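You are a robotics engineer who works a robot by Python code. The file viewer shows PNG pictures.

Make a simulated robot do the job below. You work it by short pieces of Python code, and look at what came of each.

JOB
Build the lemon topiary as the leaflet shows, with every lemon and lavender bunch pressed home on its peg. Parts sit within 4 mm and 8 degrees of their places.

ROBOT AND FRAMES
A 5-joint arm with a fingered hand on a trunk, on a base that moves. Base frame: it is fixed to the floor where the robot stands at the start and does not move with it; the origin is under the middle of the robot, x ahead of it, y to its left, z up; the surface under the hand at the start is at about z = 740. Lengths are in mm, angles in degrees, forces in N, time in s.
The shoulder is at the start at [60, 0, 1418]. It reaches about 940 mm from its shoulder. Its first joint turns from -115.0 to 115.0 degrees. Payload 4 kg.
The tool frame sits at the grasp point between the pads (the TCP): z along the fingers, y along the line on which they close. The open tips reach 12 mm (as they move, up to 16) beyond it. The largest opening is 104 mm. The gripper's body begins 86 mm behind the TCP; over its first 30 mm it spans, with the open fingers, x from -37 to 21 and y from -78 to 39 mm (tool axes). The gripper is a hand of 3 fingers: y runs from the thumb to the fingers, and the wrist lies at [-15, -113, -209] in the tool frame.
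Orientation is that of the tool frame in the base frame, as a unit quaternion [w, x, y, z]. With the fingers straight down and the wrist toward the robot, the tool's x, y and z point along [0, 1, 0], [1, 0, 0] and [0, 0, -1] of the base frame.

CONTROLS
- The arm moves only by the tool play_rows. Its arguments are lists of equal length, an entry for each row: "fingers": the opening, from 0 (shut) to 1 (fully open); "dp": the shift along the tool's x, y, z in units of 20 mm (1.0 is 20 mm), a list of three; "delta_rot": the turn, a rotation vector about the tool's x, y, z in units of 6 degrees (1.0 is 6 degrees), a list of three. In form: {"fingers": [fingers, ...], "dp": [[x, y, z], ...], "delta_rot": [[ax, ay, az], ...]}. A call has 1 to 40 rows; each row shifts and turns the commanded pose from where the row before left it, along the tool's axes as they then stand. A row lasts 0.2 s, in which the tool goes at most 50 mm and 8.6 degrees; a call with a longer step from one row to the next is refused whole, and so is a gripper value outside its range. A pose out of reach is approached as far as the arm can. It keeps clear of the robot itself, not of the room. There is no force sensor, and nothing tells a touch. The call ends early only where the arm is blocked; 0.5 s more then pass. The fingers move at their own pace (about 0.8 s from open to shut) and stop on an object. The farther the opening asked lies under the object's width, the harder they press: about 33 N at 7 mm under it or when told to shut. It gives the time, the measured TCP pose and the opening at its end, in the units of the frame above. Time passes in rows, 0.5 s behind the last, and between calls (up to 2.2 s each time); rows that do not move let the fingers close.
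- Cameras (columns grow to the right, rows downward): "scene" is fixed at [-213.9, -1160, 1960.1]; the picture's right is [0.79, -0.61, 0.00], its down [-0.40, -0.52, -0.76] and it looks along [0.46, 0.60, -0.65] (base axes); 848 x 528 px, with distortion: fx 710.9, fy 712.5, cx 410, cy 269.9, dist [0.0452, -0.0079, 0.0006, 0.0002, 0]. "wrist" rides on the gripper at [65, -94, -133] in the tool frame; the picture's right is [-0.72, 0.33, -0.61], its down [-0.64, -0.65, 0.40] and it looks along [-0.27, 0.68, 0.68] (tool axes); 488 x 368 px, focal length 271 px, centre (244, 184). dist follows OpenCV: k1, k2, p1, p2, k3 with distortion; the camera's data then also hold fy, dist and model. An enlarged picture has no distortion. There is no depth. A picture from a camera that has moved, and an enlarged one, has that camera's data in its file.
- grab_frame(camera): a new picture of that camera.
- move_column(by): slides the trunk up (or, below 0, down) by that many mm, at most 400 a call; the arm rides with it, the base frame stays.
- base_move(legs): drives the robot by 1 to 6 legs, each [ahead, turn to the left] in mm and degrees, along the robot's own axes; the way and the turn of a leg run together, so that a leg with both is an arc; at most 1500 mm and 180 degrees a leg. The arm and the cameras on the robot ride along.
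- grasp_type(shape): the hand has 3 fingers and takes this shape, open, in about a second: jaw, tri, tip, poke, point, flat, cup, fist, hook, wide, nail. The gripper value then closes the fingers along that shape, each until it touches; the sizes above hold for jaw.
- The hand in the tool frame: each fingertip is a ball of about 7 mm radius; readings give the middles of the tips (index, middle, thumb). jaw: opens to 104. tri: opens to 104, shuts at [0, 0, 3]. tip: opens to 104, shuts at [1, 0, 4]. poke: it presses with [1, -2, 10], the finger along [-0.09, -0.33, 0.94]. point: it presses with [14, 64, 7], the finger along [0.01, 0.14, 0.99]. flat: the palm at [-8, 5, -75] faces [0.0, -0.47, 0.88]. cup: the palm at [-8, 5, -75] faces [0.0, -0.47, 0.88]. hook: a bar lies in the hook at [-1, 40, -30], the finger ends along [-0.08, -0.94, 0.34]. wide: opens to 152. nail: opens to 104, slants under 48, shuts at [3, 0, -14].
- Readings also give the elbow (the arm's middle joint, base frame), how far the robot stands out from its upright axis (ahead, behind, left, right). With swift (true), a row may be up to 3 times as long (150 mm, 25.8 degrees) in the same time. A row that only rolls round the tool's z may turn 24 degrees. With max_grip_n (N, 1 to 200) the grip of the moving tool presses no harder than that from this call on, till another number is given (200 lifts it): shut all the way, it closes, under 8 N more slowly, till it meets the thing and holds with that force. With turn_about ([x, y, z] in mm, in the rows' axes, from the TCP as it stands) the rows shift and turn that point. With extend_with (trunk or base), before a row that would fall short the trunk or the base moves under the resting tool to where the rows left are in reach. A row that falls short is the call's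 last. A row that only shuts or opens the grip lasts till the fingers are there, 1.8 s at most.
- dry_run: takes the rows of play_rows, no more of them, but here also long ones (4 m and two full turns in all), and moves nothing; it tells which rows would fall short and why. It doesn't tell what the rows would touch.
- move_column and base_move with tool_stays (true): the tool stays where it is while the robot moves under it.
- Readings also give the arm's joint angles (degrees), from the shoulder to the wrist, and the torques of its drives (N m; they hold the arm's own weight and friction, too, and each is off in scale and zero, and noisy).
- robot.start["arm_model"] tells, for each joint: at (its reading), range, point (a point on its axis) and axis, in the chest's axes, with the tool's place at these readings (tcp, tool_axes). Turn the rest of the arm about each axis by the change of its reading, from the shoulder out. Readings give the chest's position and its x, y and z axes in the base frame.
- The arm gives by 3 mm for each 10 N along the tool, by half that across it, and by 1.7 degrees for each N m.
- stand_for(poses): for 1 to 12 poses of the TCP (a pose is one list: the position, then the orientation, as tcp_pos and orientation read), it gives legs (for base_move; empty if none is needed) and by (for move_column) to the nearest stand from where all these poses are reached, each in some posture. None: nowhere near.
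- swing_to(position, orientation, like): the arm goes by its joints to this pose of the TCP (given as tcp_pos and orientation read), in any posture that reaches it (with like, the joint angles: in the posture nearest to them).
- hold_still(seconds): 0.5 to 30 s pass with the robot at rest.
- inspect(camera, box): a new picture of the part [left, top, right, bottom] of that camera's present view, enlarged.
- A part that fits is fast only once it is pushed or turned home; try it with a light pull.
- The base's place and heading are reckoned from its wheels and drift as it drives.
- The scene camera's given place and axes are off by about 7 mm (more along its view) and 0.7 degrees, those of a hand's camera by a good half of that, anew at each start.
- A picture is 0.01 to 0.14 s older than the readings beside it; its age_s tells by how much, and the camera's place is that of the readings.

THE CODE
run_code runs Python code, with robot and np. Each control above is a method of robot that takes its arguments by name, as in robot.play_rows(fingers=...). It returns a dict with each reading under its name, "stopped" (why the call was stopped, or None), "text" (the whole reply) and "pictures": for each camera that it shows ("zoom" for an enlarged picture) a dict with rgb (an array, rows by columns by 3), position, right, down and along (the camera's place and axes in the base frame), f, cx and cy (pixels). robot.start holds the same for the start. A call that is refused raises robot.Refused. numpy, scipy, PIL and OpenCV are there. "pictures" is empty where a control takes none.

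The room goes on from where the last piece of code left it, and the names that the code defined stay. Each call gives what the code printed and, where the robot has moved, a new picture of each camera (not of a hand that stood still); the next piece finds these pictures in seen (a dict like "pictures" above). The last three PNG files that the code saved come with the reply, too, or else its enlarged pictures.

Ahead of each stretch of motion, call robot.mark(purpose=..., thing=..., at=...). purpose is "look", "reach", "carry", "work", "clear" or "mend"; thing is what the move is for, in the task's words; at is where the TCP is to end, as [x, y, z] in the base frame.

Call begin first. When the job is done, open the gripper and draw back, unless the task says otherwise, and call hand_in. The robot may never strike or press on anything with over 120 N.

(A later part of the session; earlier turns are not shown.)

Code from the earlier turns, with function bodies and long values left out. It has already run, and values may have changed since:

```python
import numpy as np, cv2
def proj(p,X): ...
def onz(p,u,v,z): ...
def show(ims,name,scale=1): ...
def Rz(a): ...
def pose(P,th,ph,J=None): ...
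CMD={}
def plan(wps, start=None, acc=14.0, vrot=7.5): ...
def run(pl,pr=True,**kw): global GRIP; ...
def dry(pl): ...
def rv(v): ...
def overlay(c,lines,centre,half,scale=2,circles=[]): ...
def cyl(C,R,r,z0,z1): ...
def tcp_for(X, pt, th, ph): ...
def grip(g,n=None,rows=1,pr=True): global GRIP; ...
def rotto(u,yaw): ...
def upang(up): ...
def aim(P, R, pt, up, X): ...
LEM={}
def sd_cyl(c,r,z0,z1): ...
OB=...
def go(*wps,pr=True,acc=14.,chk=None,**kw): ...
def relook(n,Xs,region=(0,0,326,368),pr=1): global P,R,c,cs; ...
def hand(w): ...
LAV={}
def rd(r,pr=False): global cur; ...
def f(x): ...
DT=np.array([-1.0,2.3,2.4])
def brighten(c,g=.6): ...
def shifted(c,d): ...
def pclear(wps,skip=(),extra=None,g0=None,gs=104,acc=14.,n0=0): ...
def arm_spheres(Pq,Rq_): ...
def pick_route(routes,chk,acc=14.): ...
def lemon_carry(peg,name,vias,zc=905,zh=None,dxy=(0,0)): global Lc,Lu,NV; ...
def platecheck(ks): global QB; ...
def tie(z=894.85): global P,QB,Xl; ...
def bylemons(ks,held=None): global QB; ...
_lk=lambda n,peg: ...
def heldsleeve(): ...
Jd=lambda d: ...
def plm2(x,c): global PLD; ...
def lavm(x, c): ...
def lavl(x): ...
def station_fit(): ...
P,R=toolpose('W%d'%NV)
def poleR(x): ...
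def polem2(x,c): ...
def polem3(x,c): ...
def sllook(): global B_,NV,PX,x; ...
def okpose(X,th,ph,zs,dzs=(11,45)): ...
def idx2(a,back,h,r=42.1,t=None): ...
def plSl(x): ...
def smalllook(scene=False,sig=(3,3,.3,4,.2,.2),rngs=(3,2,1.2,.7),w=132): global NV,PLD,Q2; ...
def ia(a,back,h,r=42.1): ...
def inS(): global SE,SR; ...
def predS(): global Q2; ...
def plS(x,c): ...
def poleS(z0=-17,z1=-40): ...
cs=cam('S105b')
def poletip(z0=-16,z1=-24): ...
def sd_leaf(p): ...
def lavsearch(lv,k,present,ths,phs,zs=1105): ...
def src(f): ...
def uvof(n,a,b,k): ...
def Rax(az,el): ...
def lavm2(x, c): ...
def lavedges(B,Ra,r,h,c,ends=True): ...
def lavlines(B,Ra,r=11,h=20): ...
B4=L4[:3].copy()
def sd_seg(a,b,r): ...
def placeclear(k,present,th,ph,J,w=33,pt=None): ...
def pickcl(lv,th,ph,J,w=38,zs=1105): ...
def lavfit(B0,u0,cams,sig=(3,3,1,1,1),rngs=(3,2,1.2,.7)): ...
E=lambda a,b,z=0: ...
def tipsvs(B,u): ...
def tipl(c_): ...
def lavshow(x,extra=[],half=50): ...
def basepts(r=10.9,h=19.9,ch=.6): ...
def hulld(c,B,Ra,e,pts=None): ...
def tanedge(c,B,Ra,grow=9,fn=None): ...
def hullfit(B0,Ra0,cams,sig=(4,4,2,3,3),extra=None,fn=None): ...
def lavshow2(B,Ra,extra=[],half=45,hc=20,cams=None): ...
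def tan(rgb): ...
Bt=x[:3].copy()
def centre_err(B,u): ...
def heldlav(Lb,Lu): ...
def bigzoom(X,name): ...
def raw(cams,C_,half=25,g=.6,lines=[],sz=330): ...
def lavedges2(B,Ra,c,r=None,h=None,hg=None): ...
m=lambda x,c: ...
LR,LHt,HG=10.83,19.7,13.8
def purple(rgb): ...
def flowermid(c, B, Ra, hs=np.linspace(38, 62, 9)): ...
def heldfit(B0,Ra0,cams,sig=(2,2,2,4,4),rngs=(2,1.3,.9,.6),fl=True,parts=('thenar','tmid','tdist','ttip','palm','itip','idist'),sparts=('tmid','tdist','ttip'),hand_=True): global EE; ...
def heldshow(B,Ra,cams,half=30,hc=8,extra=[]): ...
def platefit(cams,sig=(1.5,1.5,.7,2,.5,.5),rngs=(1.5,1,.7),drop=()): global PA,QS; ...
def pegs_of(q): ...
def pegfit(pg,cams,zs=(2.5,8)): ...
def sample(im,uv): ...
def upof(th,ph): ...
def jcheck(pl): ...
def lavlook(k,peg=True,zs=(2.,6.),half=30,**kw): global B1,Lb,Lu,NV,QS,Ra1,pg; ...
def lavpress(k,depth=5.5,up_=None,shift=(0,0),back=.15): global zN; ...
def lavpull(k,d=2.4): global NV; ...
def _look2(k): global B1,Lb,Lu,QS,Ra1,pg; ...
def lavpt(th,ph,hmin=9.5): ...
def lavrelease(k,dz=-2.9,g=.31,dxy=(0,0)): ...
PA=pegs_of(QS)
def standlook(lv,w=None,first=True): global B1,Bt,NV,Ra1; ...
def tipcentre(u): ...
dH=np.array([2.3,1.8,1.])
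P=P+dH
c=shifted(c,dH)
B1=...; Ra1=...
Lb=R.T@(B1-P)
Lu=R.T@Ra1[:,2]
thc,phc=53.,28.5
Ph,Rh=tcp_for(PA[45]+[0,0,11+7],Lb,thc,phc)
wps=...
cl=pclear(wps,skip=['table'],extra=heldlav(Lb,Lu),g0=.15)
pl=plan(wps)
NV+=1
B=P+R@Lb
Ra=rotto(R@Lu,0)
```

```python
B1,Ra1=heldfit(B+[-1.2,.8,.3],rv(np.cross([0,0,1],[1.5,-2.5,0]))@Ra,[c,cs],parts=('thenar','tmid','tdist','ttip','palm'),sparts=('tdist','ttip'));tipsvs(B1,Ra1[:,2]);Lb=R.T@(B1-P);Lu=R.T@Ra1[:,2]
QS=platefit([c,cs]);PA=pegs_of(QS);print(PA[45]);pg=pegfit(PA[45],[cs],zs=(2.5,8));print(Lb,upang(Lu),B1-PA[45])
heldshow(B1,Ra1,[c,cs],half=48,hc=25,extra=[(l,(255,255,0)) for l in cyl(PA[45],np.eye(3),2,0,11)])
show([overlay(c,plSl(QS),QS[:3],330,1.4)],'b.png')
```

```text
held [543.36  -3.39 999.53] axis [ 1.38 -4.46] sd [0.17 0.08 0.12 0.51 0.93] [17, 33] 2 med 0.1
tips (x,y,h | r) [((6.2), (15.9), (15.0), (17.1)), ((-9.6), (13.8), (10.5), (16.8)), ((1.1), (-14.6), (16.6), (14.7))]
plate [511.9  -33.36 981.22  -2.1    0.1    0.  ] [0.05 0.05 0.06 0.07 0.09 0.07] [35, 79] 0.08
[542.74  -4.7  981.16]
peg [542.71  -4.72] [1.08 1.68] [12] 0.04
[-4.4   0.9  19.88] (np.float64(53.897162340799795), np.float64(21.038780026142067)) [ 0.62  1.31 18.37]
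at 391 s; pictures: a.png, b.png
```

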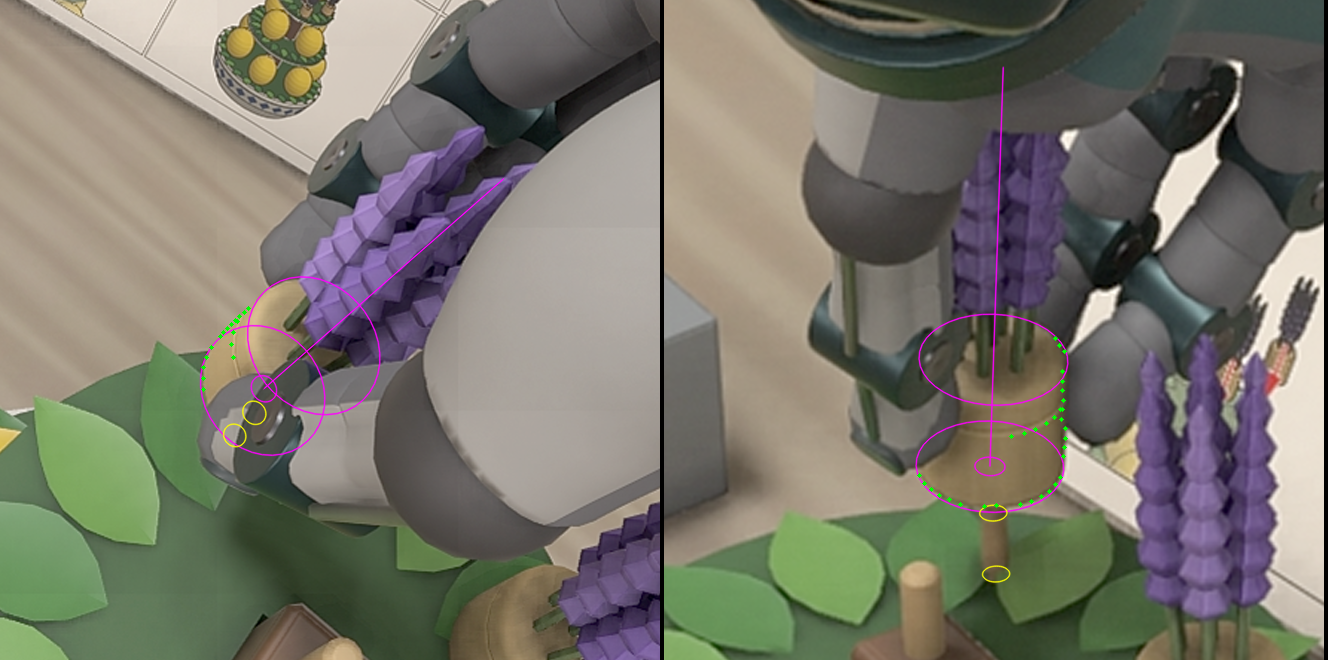

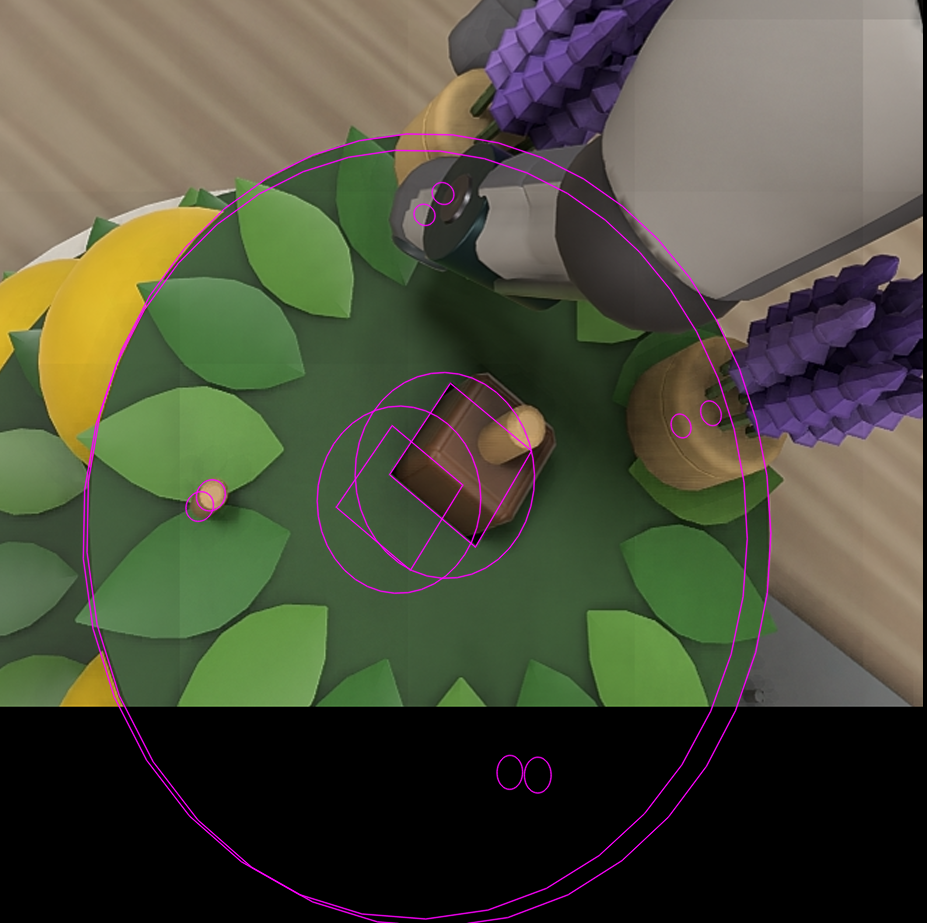

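```python
pg=PA[45].copy();w_=aim(P,R,Lb,upof(53.8,20.),pg);print(w_)
wp=dict(w_,P=w_['P']+[0,0,13],v=4);print(pclear([wp,dict(P=w_['P']-[0,0,3])],g0=.15,skip=['smallplate']))
robot.mark(purpose='carry',thing='lavender bunch',at=wp['P'].tolist());go(wp,acc=8)
KW=dict(parts=('thenar','tmid','tdist','ttip','palm'),sparts=('tdist','ttip'))
lavlook(45,peg=False,half=45,**KW);print(pegfit(pg,[cs],zs=(1.5,5.5))-pg)
```

```text
{'P': array([ 541.58,   -1.15, 1001.28]), 'th': np.float64(53.82697910412511), 'ph': np.float64(19.769768106564975)}
[(7.4, 'polepeg', 'tmid', 15, 16), (8.1, 'pole', 'tdist', 15, 16), (19.4, 'A315', 'thenar', 15, 16), (28.4, 'onB0', 'mtip', 15, 16), (34.2, 'onB90', 'ttip', 15, 16)]
t 394.4 rows 14 P [ 541.21   -1.1  1014.8 ] err [-0.38  0.06  0.53] ang [32.37 53.52 19.86] aerr [-0.09 -0.31  0.09] grip 13.5 tq [-0.77, -8.25, -7.82, -0.65, 0.03] 
W120 22 marks; view [ 0.38 -0.38 -0.08  0.02 -0.01  0.01] hand-cmd [1.07 0.23 0.86]
held [543.35  -4.26 994.93] axis [0.14 0.98] sd [0.16 0.09 0.17 0.57 0.8 ] [18, 33] 0 med 0.12
tips (x,y,h | r) [((6.2), (15.6), (15.1), (16.8)), ((-9.6), (13.6), (10.5), (16.6)), ((1.0), (-15.0), (16.2), (15.0))]
plate [512.04 -33.14 980.99  -2.24   0.08   0.01] [0.05 0.07 0.08 0.09 0.09 0.07] [37, 75] 0.09
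base-peg [ 0.38  0.3  13.99] tilt vs plate [0.06 0.97] in tool [-4.41  0.97 19.7 ] [52.9 21.1] grip 13.5
peg [542.77  -4.69] [1.09 1.7 ] [12] 0.12
[-0.18 -0.13  0.  ]
at 394 s; pictures: scene, wrist, t.png, a.png
```

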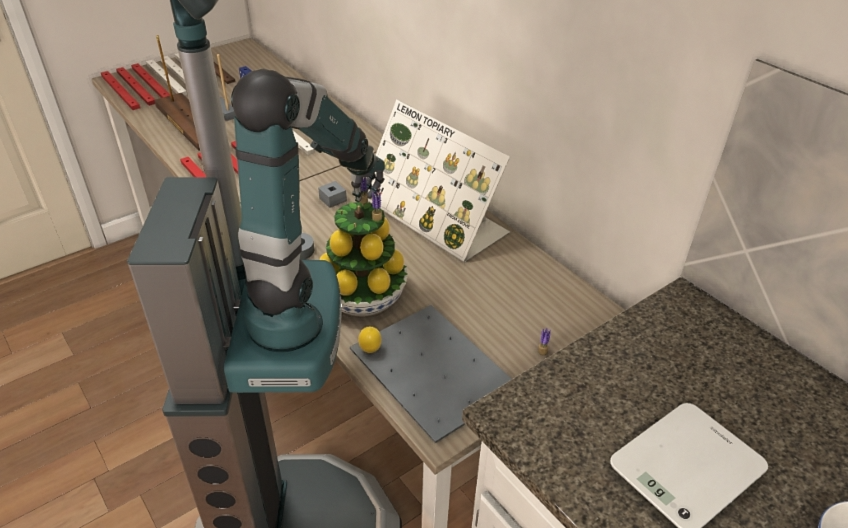

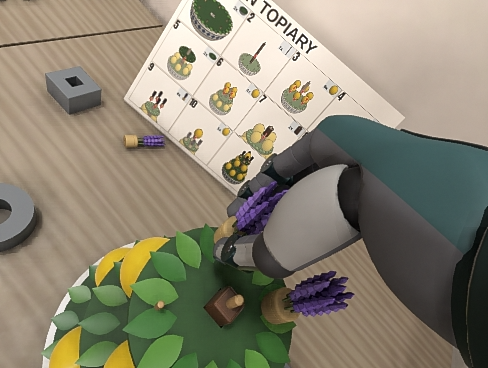

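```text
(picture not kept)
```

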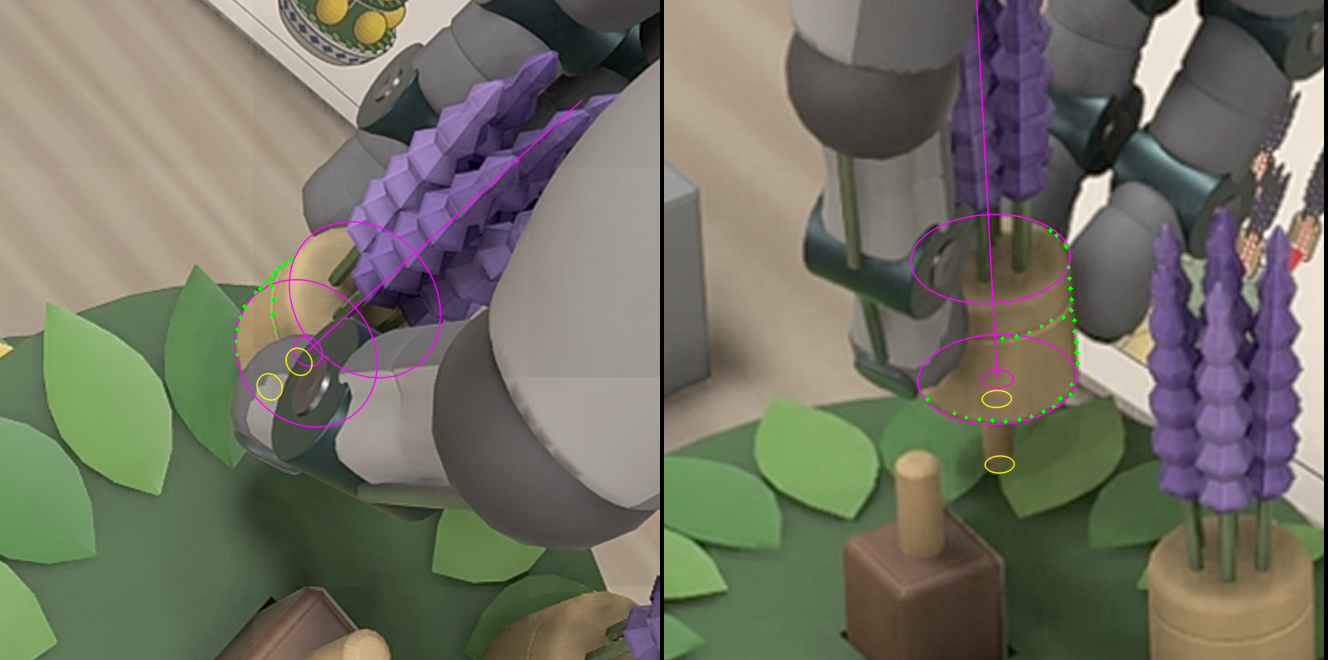

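```python
_hf=heldfit
def heldfit(B0,Ra0,cams,**kw): return _hf(B0,Ra0,cams,**{**KW,**kw})
lavpress(45,up_=upof(53.5,20.))
```

```text
t 396.7 rows 10 P [539.71  -2.89 998.84] err [-1.48 -1.41 -1.6 ] ang [32.61 53.72 20.18] aerr [ 0.17 -0.07  0.3 ] grip 14.2 tq [-1.31, -9.09, -7.33, -0.75, 0.07] 
dtq [-0.54 -0.84  0.49 -0.1 ]
W121 20 marks; view [ 0.82  0.75  0.47 -0.04 -0.11  0.01] hand-cmd [-0.22 -0.6  -0.46]
held [541.34  -5.38 981.33] axis [0.64 0.73] sd [0.16 0.08 0.1  0.43 0.7 ] [19, 35] 0 med 0.06
tips (x,y,h | r) [((6.3), (16.0), (13.7), (17.2)), ((-11.0), (13.1), (8.9), (17.1)), ((1.4), (-13.4), (14.2), (13.5))]
plate [510.49 -33.45 981.46  -3.12  -0.05   0.41] [0.06 0.08 0.09 0.11 0.12 0.07] [33, 69] 0.1
base-peg [-0.5  -0.04  0.05] tilt vs plate [0.68 0.32] in tool [-4.09  0.43 18.2 ] [52.6 20.5] grip 14.2
at 397 s; pictures: scene, wrist, t.png, a.png
```

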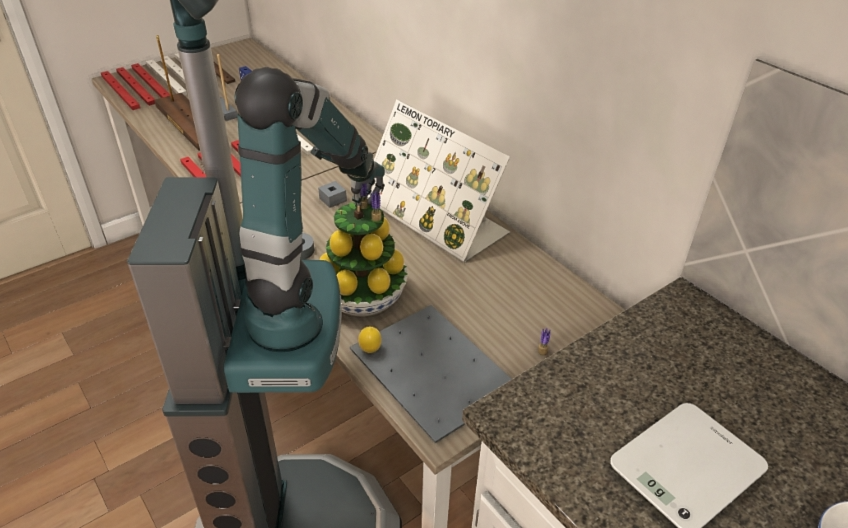

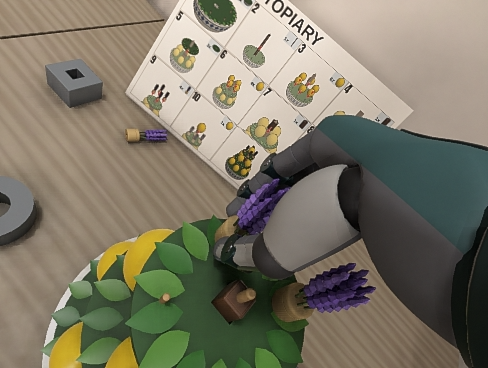

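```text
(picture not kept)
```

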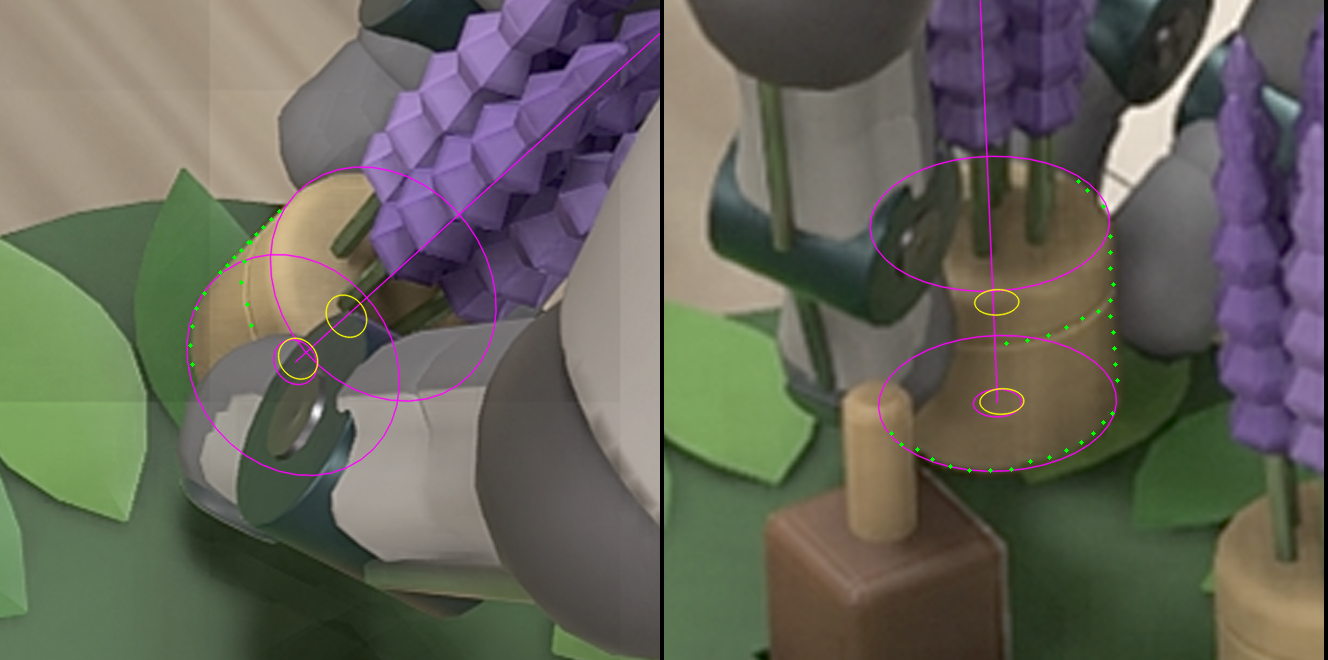

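```python
QS=platefit([c,cs],sig=(1.5,1.5,1.5,2,2,2));lavpull(45,d=2.6)
```

```text
plate [510.5  -33.46 981.47  -3.12  -0.08   0.42] [0.06 0.08 0.09 0.11 0.12 0.07] [33, 69] 0.1
t 397.6 rows 2 P [ 540.78   -1.69 1001.87] err [-0.4  -0.2  -1.17] ang [32.34 53.62 19.86] aerr [-0.1  -0.17 -0.02] grip 14.2 tq [-0.93, -9.45, -8.33, -0.93, 0.09] 
W122 20 marks; view [ 0.22 -0.04  0.68  0.01 -0.07  0.03] hand-cmd [ 0.17 -0.17 -0.31]
held [542.19  -4.92 983.37] axis [-0.74 -0.56] sd [0.17 0.08 0.12 0.47 0.74] [18, 34] 0 med 0.06
plate [510.88 -32.7  982.09  -3.92  -1.45  -0.94] [0.05 0.08 0.08 0.1  0.12 0.06] [40, 69] 0.09
base-peg [-0.41  0.12  0.04] tilt vs plate [0.71 0.37] in tool [-4.25  0.85 18.88] grip 14.2
bunch moved [0.84 0.45 2.04] peg foot moved [0.76 0.31 2.03] plate [ 0.38  0.76  0.61 -0.8  -1.37 -1.36]
at 398 s; pictures: scene, wrist, t.png, a.png
```

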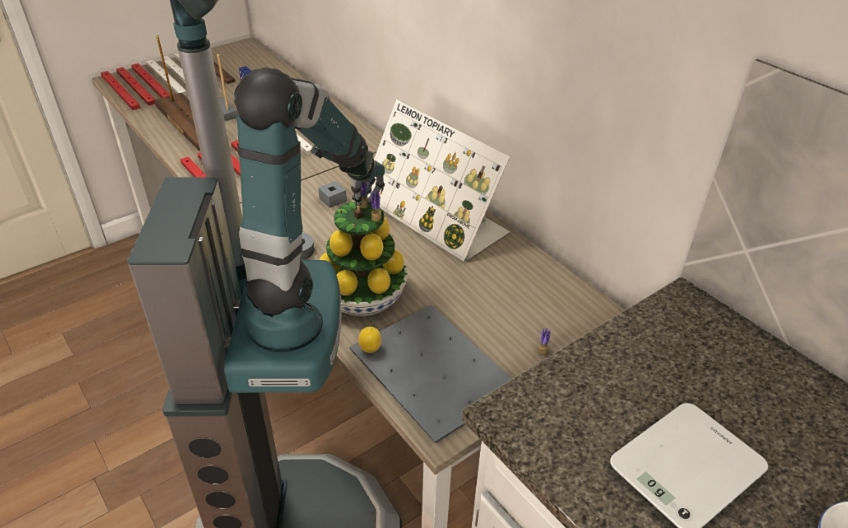

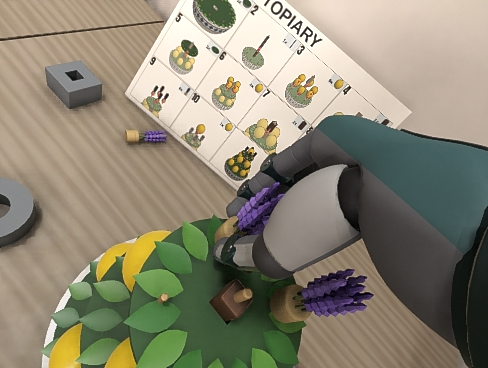

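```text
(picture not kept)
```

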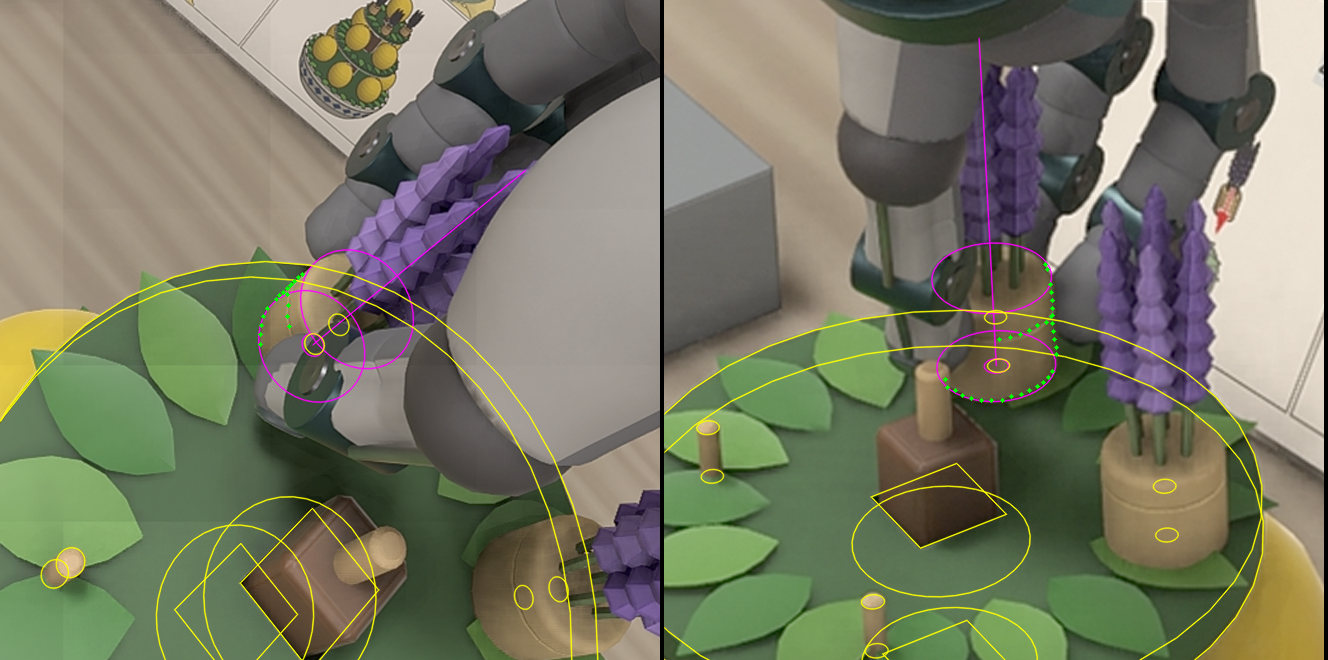

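```python
lavrelease(45,dz=-2.9,g=.27,dxy=(-.6,1.0))
def seatlook(k):
    global NV,QS,PA,B1,Ra1
    NV+=1;relook(NV,PA[k]+[0,0,25],region=(0,0,488,368));QS[2]=981;QS[4:]=0
    QS=platefit([c,cs],sig=(1.5,1.5,1.5,2,2,2),rngs=(2.2,1.5,1,.7));PA=pegs_of(QS);B1,Ra1=heldfit(PA[k],np.eye(3),[c,cs]);print('base-peg',B1-PA[k]);tipsvs(B1,Ra1[:,2])
    heldshow(B1,Ra1,[c,cs],half=60,extra=[(l,(255,255,0)) for l in plSl(QS)])
    for j in PA:
        if 'A%d'%j in OB: OB['A%d'%j]=sd_cyl(PA[j][:2].copy(),11,981,1054)
seatlook(45)
th,ph=47,38;pt,hs,up=lavpt(th,ph);Pk,Rk=tcp_for(LAV['lv3'],pt+DT,th,ph);print(hs)
wps=[dict(d=[0,0,22],b=6,v=14),dict(d=[0,0,20],b=8,v=18,g=.38),dict(d=[6,2,40],b=20,v=25),dict(P=[660,-150,1085],b=80),dict(P=Pk+[-10,25,170],th=th,ph=ph,b=70),dict(P=Pk+[0,0,85],v=25)]
print(pclear(wps));pl=plan(wps);print(len(pl),jcheck(pl),dry(pl))
```

```text
t 399.0 rows 4 P [ 540.11   -0.51 1000.12] err [-0.48 -0.02 -0.02] ang [32.77 53.7  20.25] aerr [ 0.17 -0.08  0.37] grip 27.9 tq [-1.02, -8.92, -7.39, -0.7, 0.05] 
W123 20 marks; view [ 0.16  0.19  0.65 -0.02 -0.08 -0.02] hand-cmd [ 0.22 -0.22  0.25]
plate [511.33 -32.25 981.17  -2.36   0.04   0.01] [0.05 0.06 0.07 0.1  0.1  0.07] [37, 70] 0.09
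held [542.01  -3.65 981.22] axis [ 1.3  -0.02] sd [0.11 0.08 0.12 0.41 0.47] [24, 33] 5 med 0.08
base-peg [-0.29  0.08  0.07]
tips (x,y,h | r) [((6.3), (22.2), (13.6), (23.1)), ((-9.8), (23.0), (9.9), (25.0)), ((0.0), (-21.5), (13.9), (21.5))]
[17.24  9.5  14.65]
[(1.0, 'A45', 'ttip', 0, 166), (6.0, 'polepeg', 'tdist', 0, 166), (6.4, 'smallplate', 'mtip', 0, 166), (9.3, 'pole', 'ttip', 0, 166), (18.6, 'A315', 'ttip', 32, 166)]
21 (True, array([-69.,  -6., 115., -19.,  20., 333.]), array([-14.,  41., 135.,  22.,  38., 435.])) every row is in reach
at 399 s; pictures: scene, wrist, t.png, a.png
```

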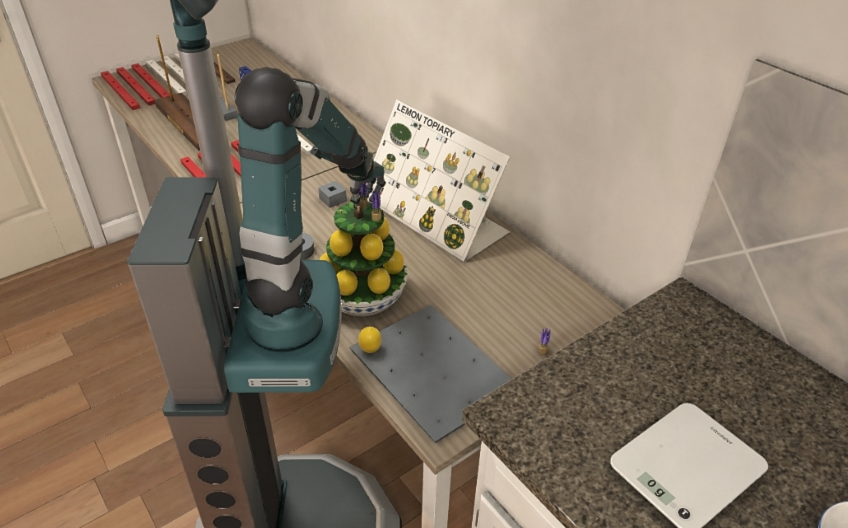

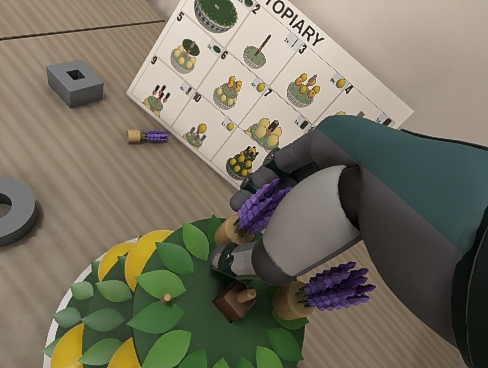

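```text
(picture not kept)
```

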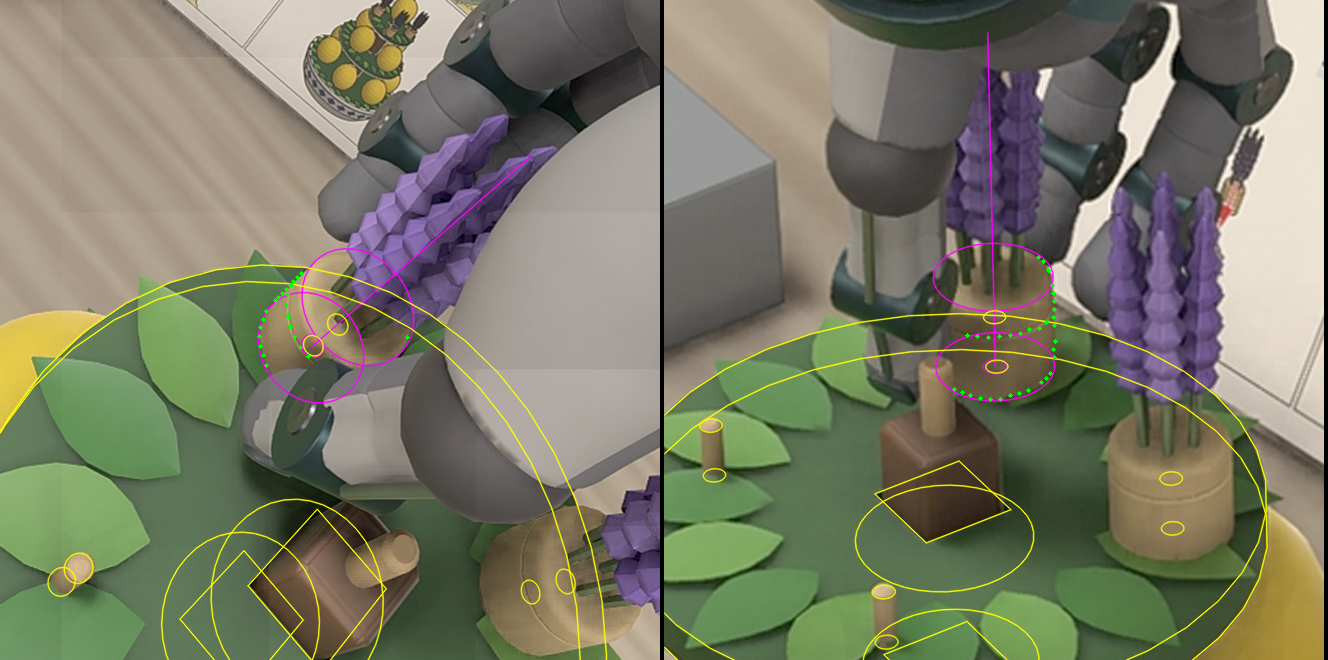

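```python
wps=[dict(d=[-.6,-.3,12],b=4,v=12,g=.32),dict(d=[0,0,30],b=8,v=18,g=.39),dict(d=[6,2,40],b=20,v=25),dict(P=[660,-150,1085],b=80),dict(P=Pk+[-10,25,170],th=th,ph=ph,b=70),dict(P=Pk+[0,0,85],v=25)]
print(pclear(wps,n0=2));robot.mark(purpose='reach',thing='lavender bunch',at=Pk.tolist());go(*wps)
KW=dict(parts=('thenar','tmid','tdist','ttip','palm'),sparts=())
standlook('lv3');print(onz(cs,*proj(cs,Bt),738.3))
```

```text
[(5.7, 'A45', 'ttip', 14, 166), (8.6, 'polepeg', 'tdist', 2, 166), (10.4, 'pole', 'ttip', 2, 166), (15.2, 'smallplate', 'mtip', 2, 166), (18.3, 'A315', 'ttip', 32, 166)]
t 403.8 rows 21 P [ 735.44 -441.03  841.04] err [-1.04  2.28 -1.77] ang [-22.31  47.05  38.14] aerr [0.15 0.05 0.14] grip 39.7 tq [-0.65, -18.32, -5.45, -0.84, 0.01] 
W124 0 marks; view None hand-cmd [-0.01  0.6  -1.54]
hull [ 734.72 -448.64  739.6 ] axis [-0.01  0.01] sd [0.07 0.06 0.14 0.1  0.1 ] on edge [78, 59] out [np.float64(0.2), np.float64(0.7)]
held [ 734.91 -448.39  738.9 ] axis [ 0.01 -0.  ] sd [0.06 0.04 0.08 0.09 0.1 ] [29, 57] 9 med 0.1
tips (x,y,h | r) [((9.9), (27.6), (98.0), (29.3)), ((-6.1), (27.6), (91.4), (28.3)), ((3.6), (-26.5), (96.7), (26.8))]
[ 735.37 -448.04  738.3 ]
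at 404 s; pictures: scene, wrist, t.png, a.png
```

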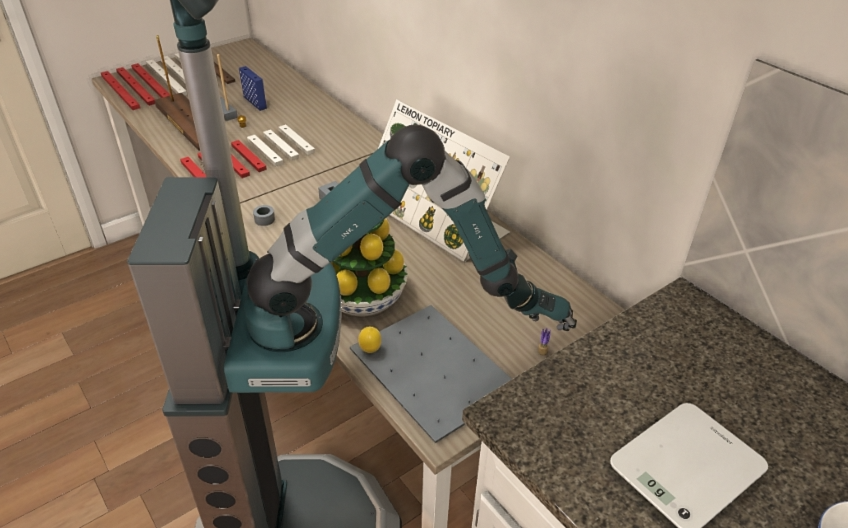

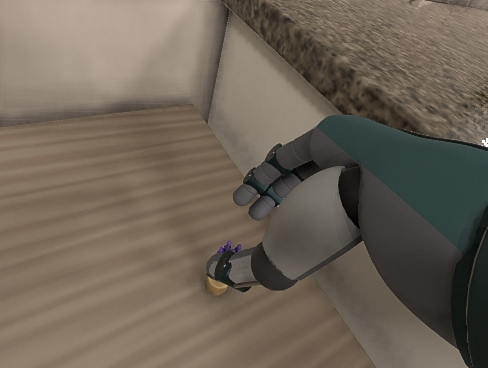

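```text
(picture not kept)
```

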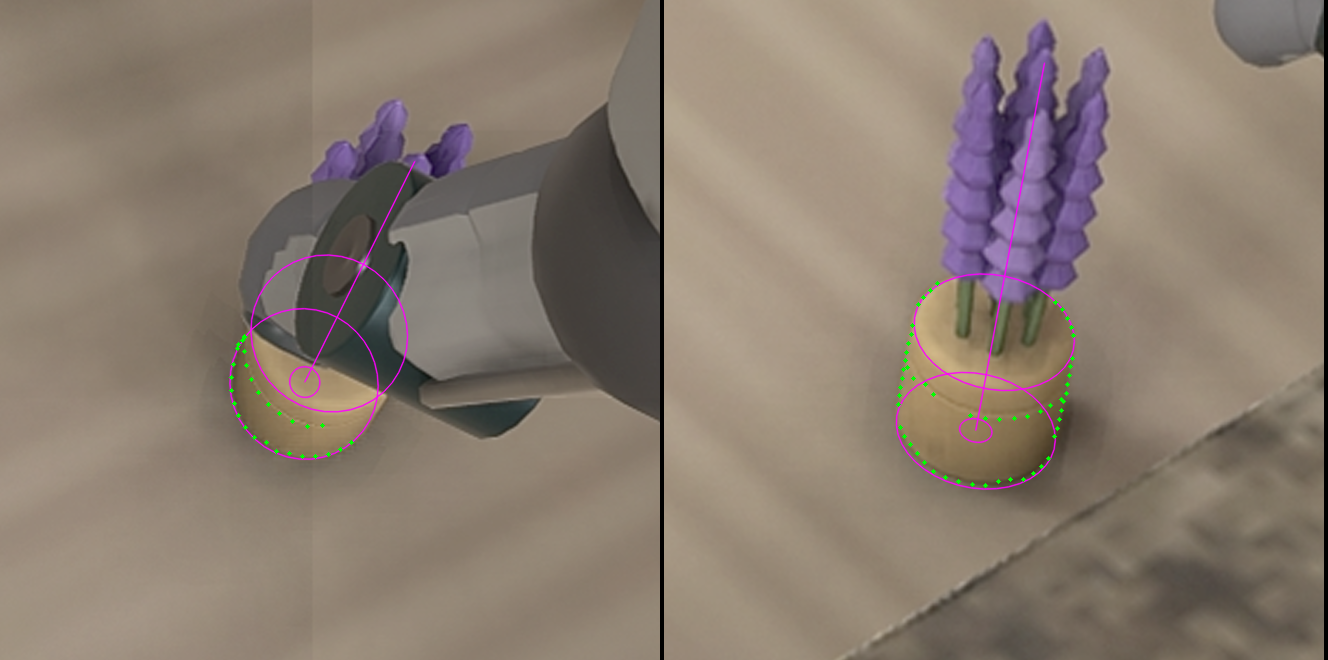

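```python
dd,h=centre_err(Bt,np.array([0,0,1.]));Pn=CMD['P']+dd+[0,0,9.5-h[1]-.8];print(dd,Pn);OB['lv3']=sd_cyl(Bt[:2].copy(),11,738,811)
wps=[dict(P=Pn+[0,0,64],b=10,v=20),dict(P=Pn,v=18,g=.34)];print(pclear(wps,skip=['table']))
robot.mark(purpose='reach',thing='lavender bunch',at=Pn.tolist());go(*wps);standlook('lv3',first=False);print(centre_err(Bt,np.array([0,0,1.])),onz(cs,*proj(cs,Bt),738.3))
show([overlay(brighten(cs,.7),tipl(cs)+cyl(Bt,np.eye(3),LR,0,LHt),Bt+[0,0,10],125,3)],'b.png')
```

```text
[-2.67 -0.14  0.  ] [ 733.82 -443.45  760.15]
[(6.1, 'lv3', 'ttip', 6, 21), (32.7, 'counter', 'palm', 3, 21), (37.0, 'tray', 'arm', 0, 21), (233.1, 'leaffoot', 'arm', 20, 21), (242.9, 'lem00', 'wrist', 20, 21)]
t 405.4 rows 6 P [ 732.67 -444.02  759.71] err [-1.14 -0.57 -0.44] ang [-22.61  47.12  37.83] aerr [-0.04  0.12 -0.17] grip 35.5 tq [-0.83, -19.54, -4.64, -0.82, 0.06] 
W125 0 marks; view None hand-cmd [-0.63 -0.51 -0.29]
held [ 734.58 -448.73  739.29] axis [-0.03 -0.  ] sd [0.05 0.04 0.07 0.1  0.11] [36, 51] 0 med 0.11
tips (x,y,h | r) [((6.8), (24.8), (16.4), (25.7)), ((-9.4), (24.7), (10.2), (26.4)), ((1.2), (-23.9), (15.1), (23.9))]
(array([-0.1 ,  1.73, -0.  ]), array([16.37, 10.24, 15.11])) [ 735.34 -448.15  738.3 ]
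at 405 s; pictures: scene, wrist, t.png, a.png, b.png
```

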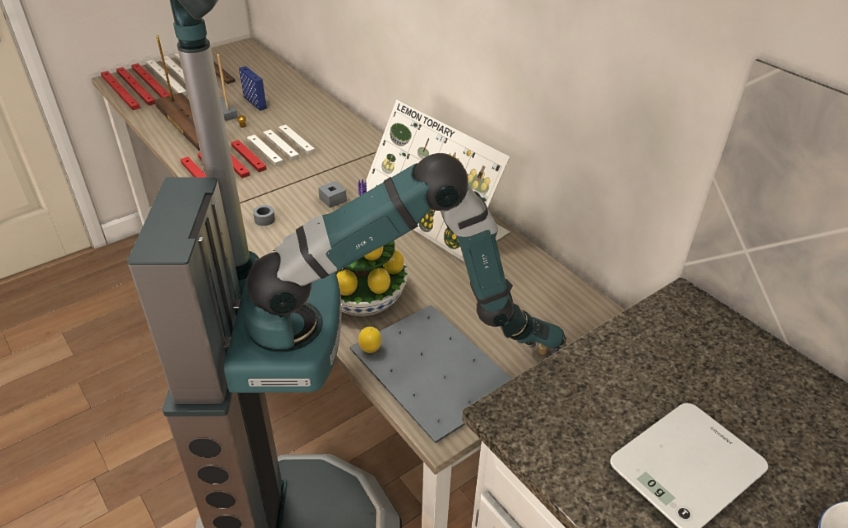

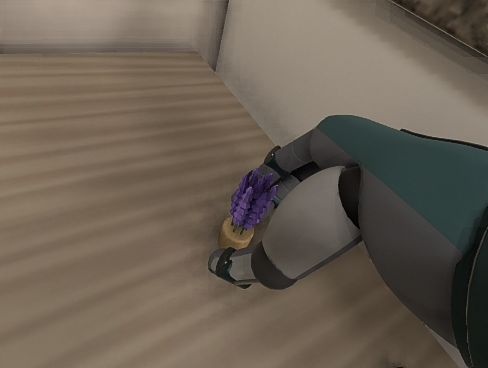

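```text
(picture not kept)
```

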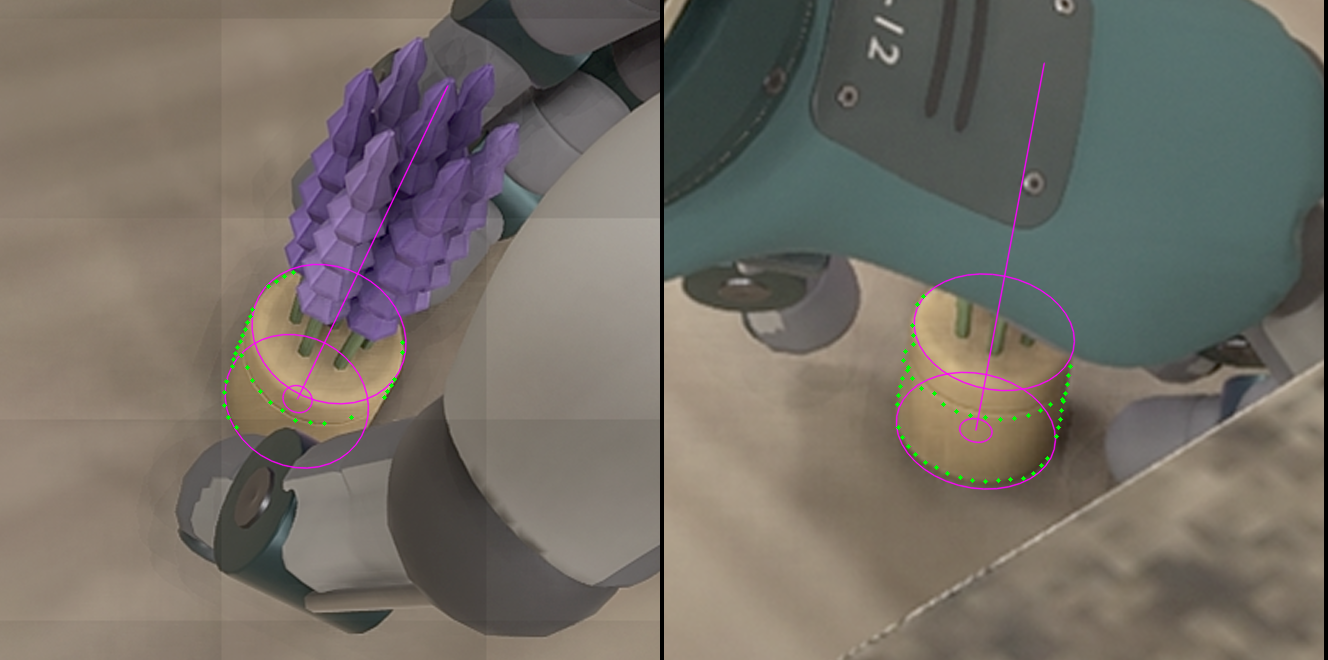

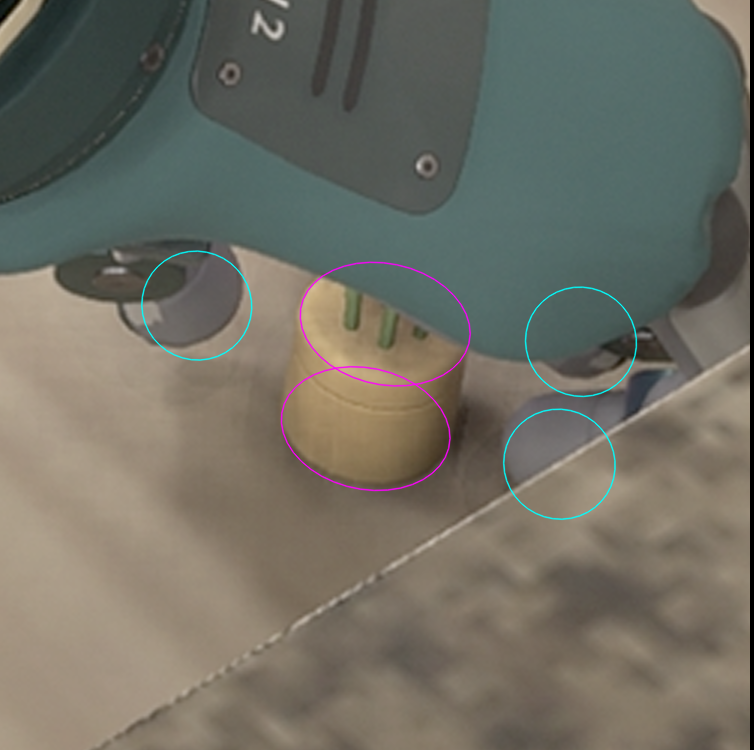

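```python
run([pose(CMD['P']+[0,.3,-1.5],CMD['th'],CMD['ph'])+(0,CMD['th'],CMD['ph'])],pr=False,max_grip_n=11);grip(0,11,rows=2)
NV+=1;relook(NV,LAV['lv3']+[0,0,30],region=(0,0,488,368));dH=np.array([.8,.6,0.]);P=P+dH;c=shifted(c,dH)
B1,Ra1=heldfit(np.array([735.3,-448.1,738.5]),np.eye(3),[c,cs],sig=(2,2,1,3,3));tipsvs(B1,Ra1[:,2]);Lb=R.T@(B1-P);Lu=R.T@Ra1[:,2];print(Lb,upang(Lu),tipcentre(Lu))
heldshow(B1,Ra1,[c,cs],half=45,hc=20)
e_=np.array([np.cos(np.radians(-56.5)),np.sin(np.radians(-56.5))])
for d_ in(-80,-50,0,50,80):
    Jb=(d_+60)*e_;print(d_,Jb.round(),[(ph_,placeclear(225,[315,45],47,ph_,Jb,w=31)[0][0]) for ph_ in(25,30,38)],[(ph_,placeclear(135,[225,45],43,ph_,Jb,w=31)[0][0]) for ph_ in(-30,-40,-50)],round(np.linalg.norm(B4[:2]-Jb)),round(np.linalg.norm(LEM[(0,0)][:2]-Jb)))
```

```text
t 407.0 grip 11.6 [[6.0, 11.1, 4.6], [-11.3, 11.3, 4.0], [0.1, -18.1, 3.0]] None
W126 0 marks; view None hand-cmd [ 0.   -0.32  0.04]
held [ 734.96 -447.57  738.9 ] axis [-5.12  6.48] sd [0.11 0.13 0.19 0.62 0.51] [14, 34] 0 med 0.15
tips (x,y,h | r) [((7.6), (14.0), (13.5), (15.9)), ((-8.4), (13.2), (6.9), (15.6)), ((1.6), (-15.0), (17.0), (15.1))]
[-8.34  1.66 17.93] (np.float64(54.226232927653044), np.float64(44.64213176937116)) (array([ 0.08, -1.03,  0.21]), np.float64(15.4416704169984))
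-80 [-11.  17.] [(25, 7.4), (30, 10.6), (38, 15.2)] [(-30, 6.6), (-40, 11.6), (-50, 17.2)] 723 481
-50 [ 6. -8.] [(25, 5.7), (30, 9.3), (38, 13.7)] [(-30, 8.2), (-40, 13.3), (-50, 18.6)] 715 455
0 [ 33. -50.] [(25, 2.2), (30, 6.5), (38, 11.0)] [(-30, 10.8), (-40, 16.5), (-50, 20.5)] 705 412
50 [ 61. -92.] [(25, -1.8), (30, 2.8), (38, 8.1)] [(-30, 14.0), (-40, 19.6), (-50, 22.7)] 699 372
80 [  77. -117.] [(25, -4.2), (30, 0.2), (38, 6.1)] [(-30, 16.1), (-40, 21.0), (-50, 24.0)] 696 349
at 407 s; pictures: scene, wrist, t.png, a.png
```

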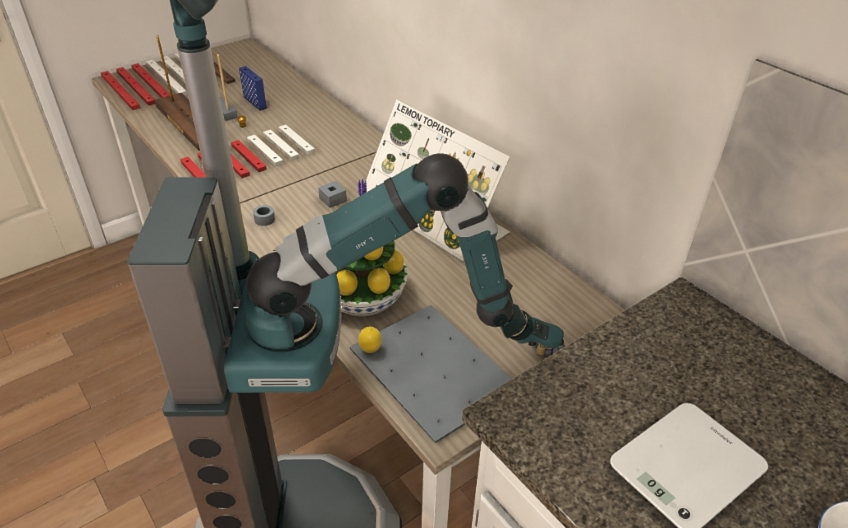

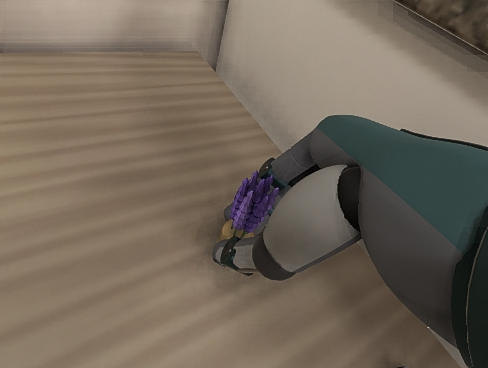

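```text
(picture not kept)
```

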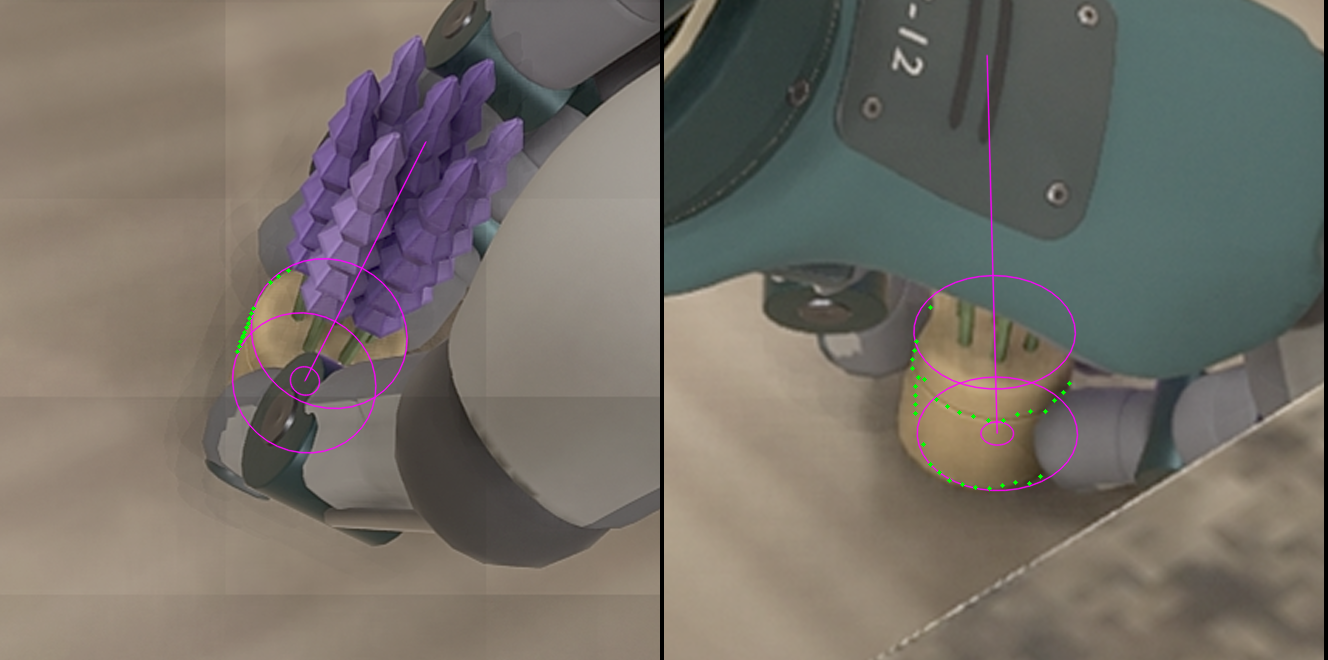

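```python
B1,Ra1=heldfit(np.array([735.3,-448.1,738.5]),np.eye(3),[c,cs],sig=(1,1,.5,.1,.1),rngs=(1,.7));tipsvs(B1,Ra1[:,2]);Lb=R.T@(B1-P);Lu=R.T@Ra1[:,2];print(Lb,upang(Lu))
del OB['lv3']
wps=[dict(d=[-4,8,70],b=50,v=28),dict(P=[660,-300,1020],b=90),dict(P=[630,-195,1105],th=48,ph=34)]
cl=pclear(wps,skip=['table'],extra=heldlav(Lb,Lu),g0=.15);print(cl);pl=plan(wps);print(len(pl),jcheck(pl),dry(pl))
# sweep of hand and arm during the drive
def sweep(Pq,Rq_,legs,extra=None,w=15):
    S,N=hand(w)
    if extra is not None: S=np.vstack([S,extra])
    pts=np.vstack([np.c_[Pq+S[:,:3]@Rq_.T,S[:,3]],arm_spheres(Pq,Rq_)]);x0=np.r_[cur['robot x, y, heading'][:2],0];h0=cur['robot x, y, heading'][2];x=x0.copy();h=h0;best={}
    for a,t in legs:
        for i in range(30):
            h+=t/60;x+=a/30*np.array([np.cos(np.radians(h)),np.sin(np.radians(h)),0]);h+=t/60
            p=(pts[:,:3]-x0)@Rz(h-h0).T+x
            for n,f in OB.items(): best[n]=min(best.get(n,1e9),round(float((f(p)-pts[:,3]).min()),1))
    print('end base',x,h,'tcp',Rz(h-h0)@(Pq-x0)+x,sorted((v,k) for k,v in best.items())[:4])
legs=[[-60,-24],[-255,0]];sweep(pl[-1][0],pl[-1][1],legs,heldlav(Lb,Lu))
```

```text
held [ 734.88 -447.36  738.22] axis [-0.01  0.01] sd [0.07 0.07 0.13 0.1  0.1 ] [13, 29] 0 med 0.12
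tips (x,y,h | r) [((7.5), (12.2), (16.0), (14.3)), ((-8.5), (12.3), (9.3), (14.9)), ((1.5), (-17.1), (15.4), (17.1))]
[-8.56  1.45 18.57] (np.float64(47.163699343480374), np.float64(37.81525860823682))
[(33.4, 'counter', 'palm', 0, 113), (37.0, 'tray', 'arm', 0, 113), (139.2, 'A315', 'tdist', 112, 113), (171.1, 'smallplate', 'held', 112, 113), (189.5, 'A45', 'tdist', 112, 113)]
14 (True, array([-40., -10., 112., -27.,  34., 337.]), array([-14.,  52., 135.,  17.,  38., 452.])) every row is in reach
end base [-19.2   46.13   0.  ] -60.69999999999992 tcp [ 434.53 -127.43 1105.  ] [(37.0, 'tray'), (106.4, 'A315'), (115.8, 'smallplate'), (131.6, 'polepeg')]
at 407 s; pictures: scene, wrist
```

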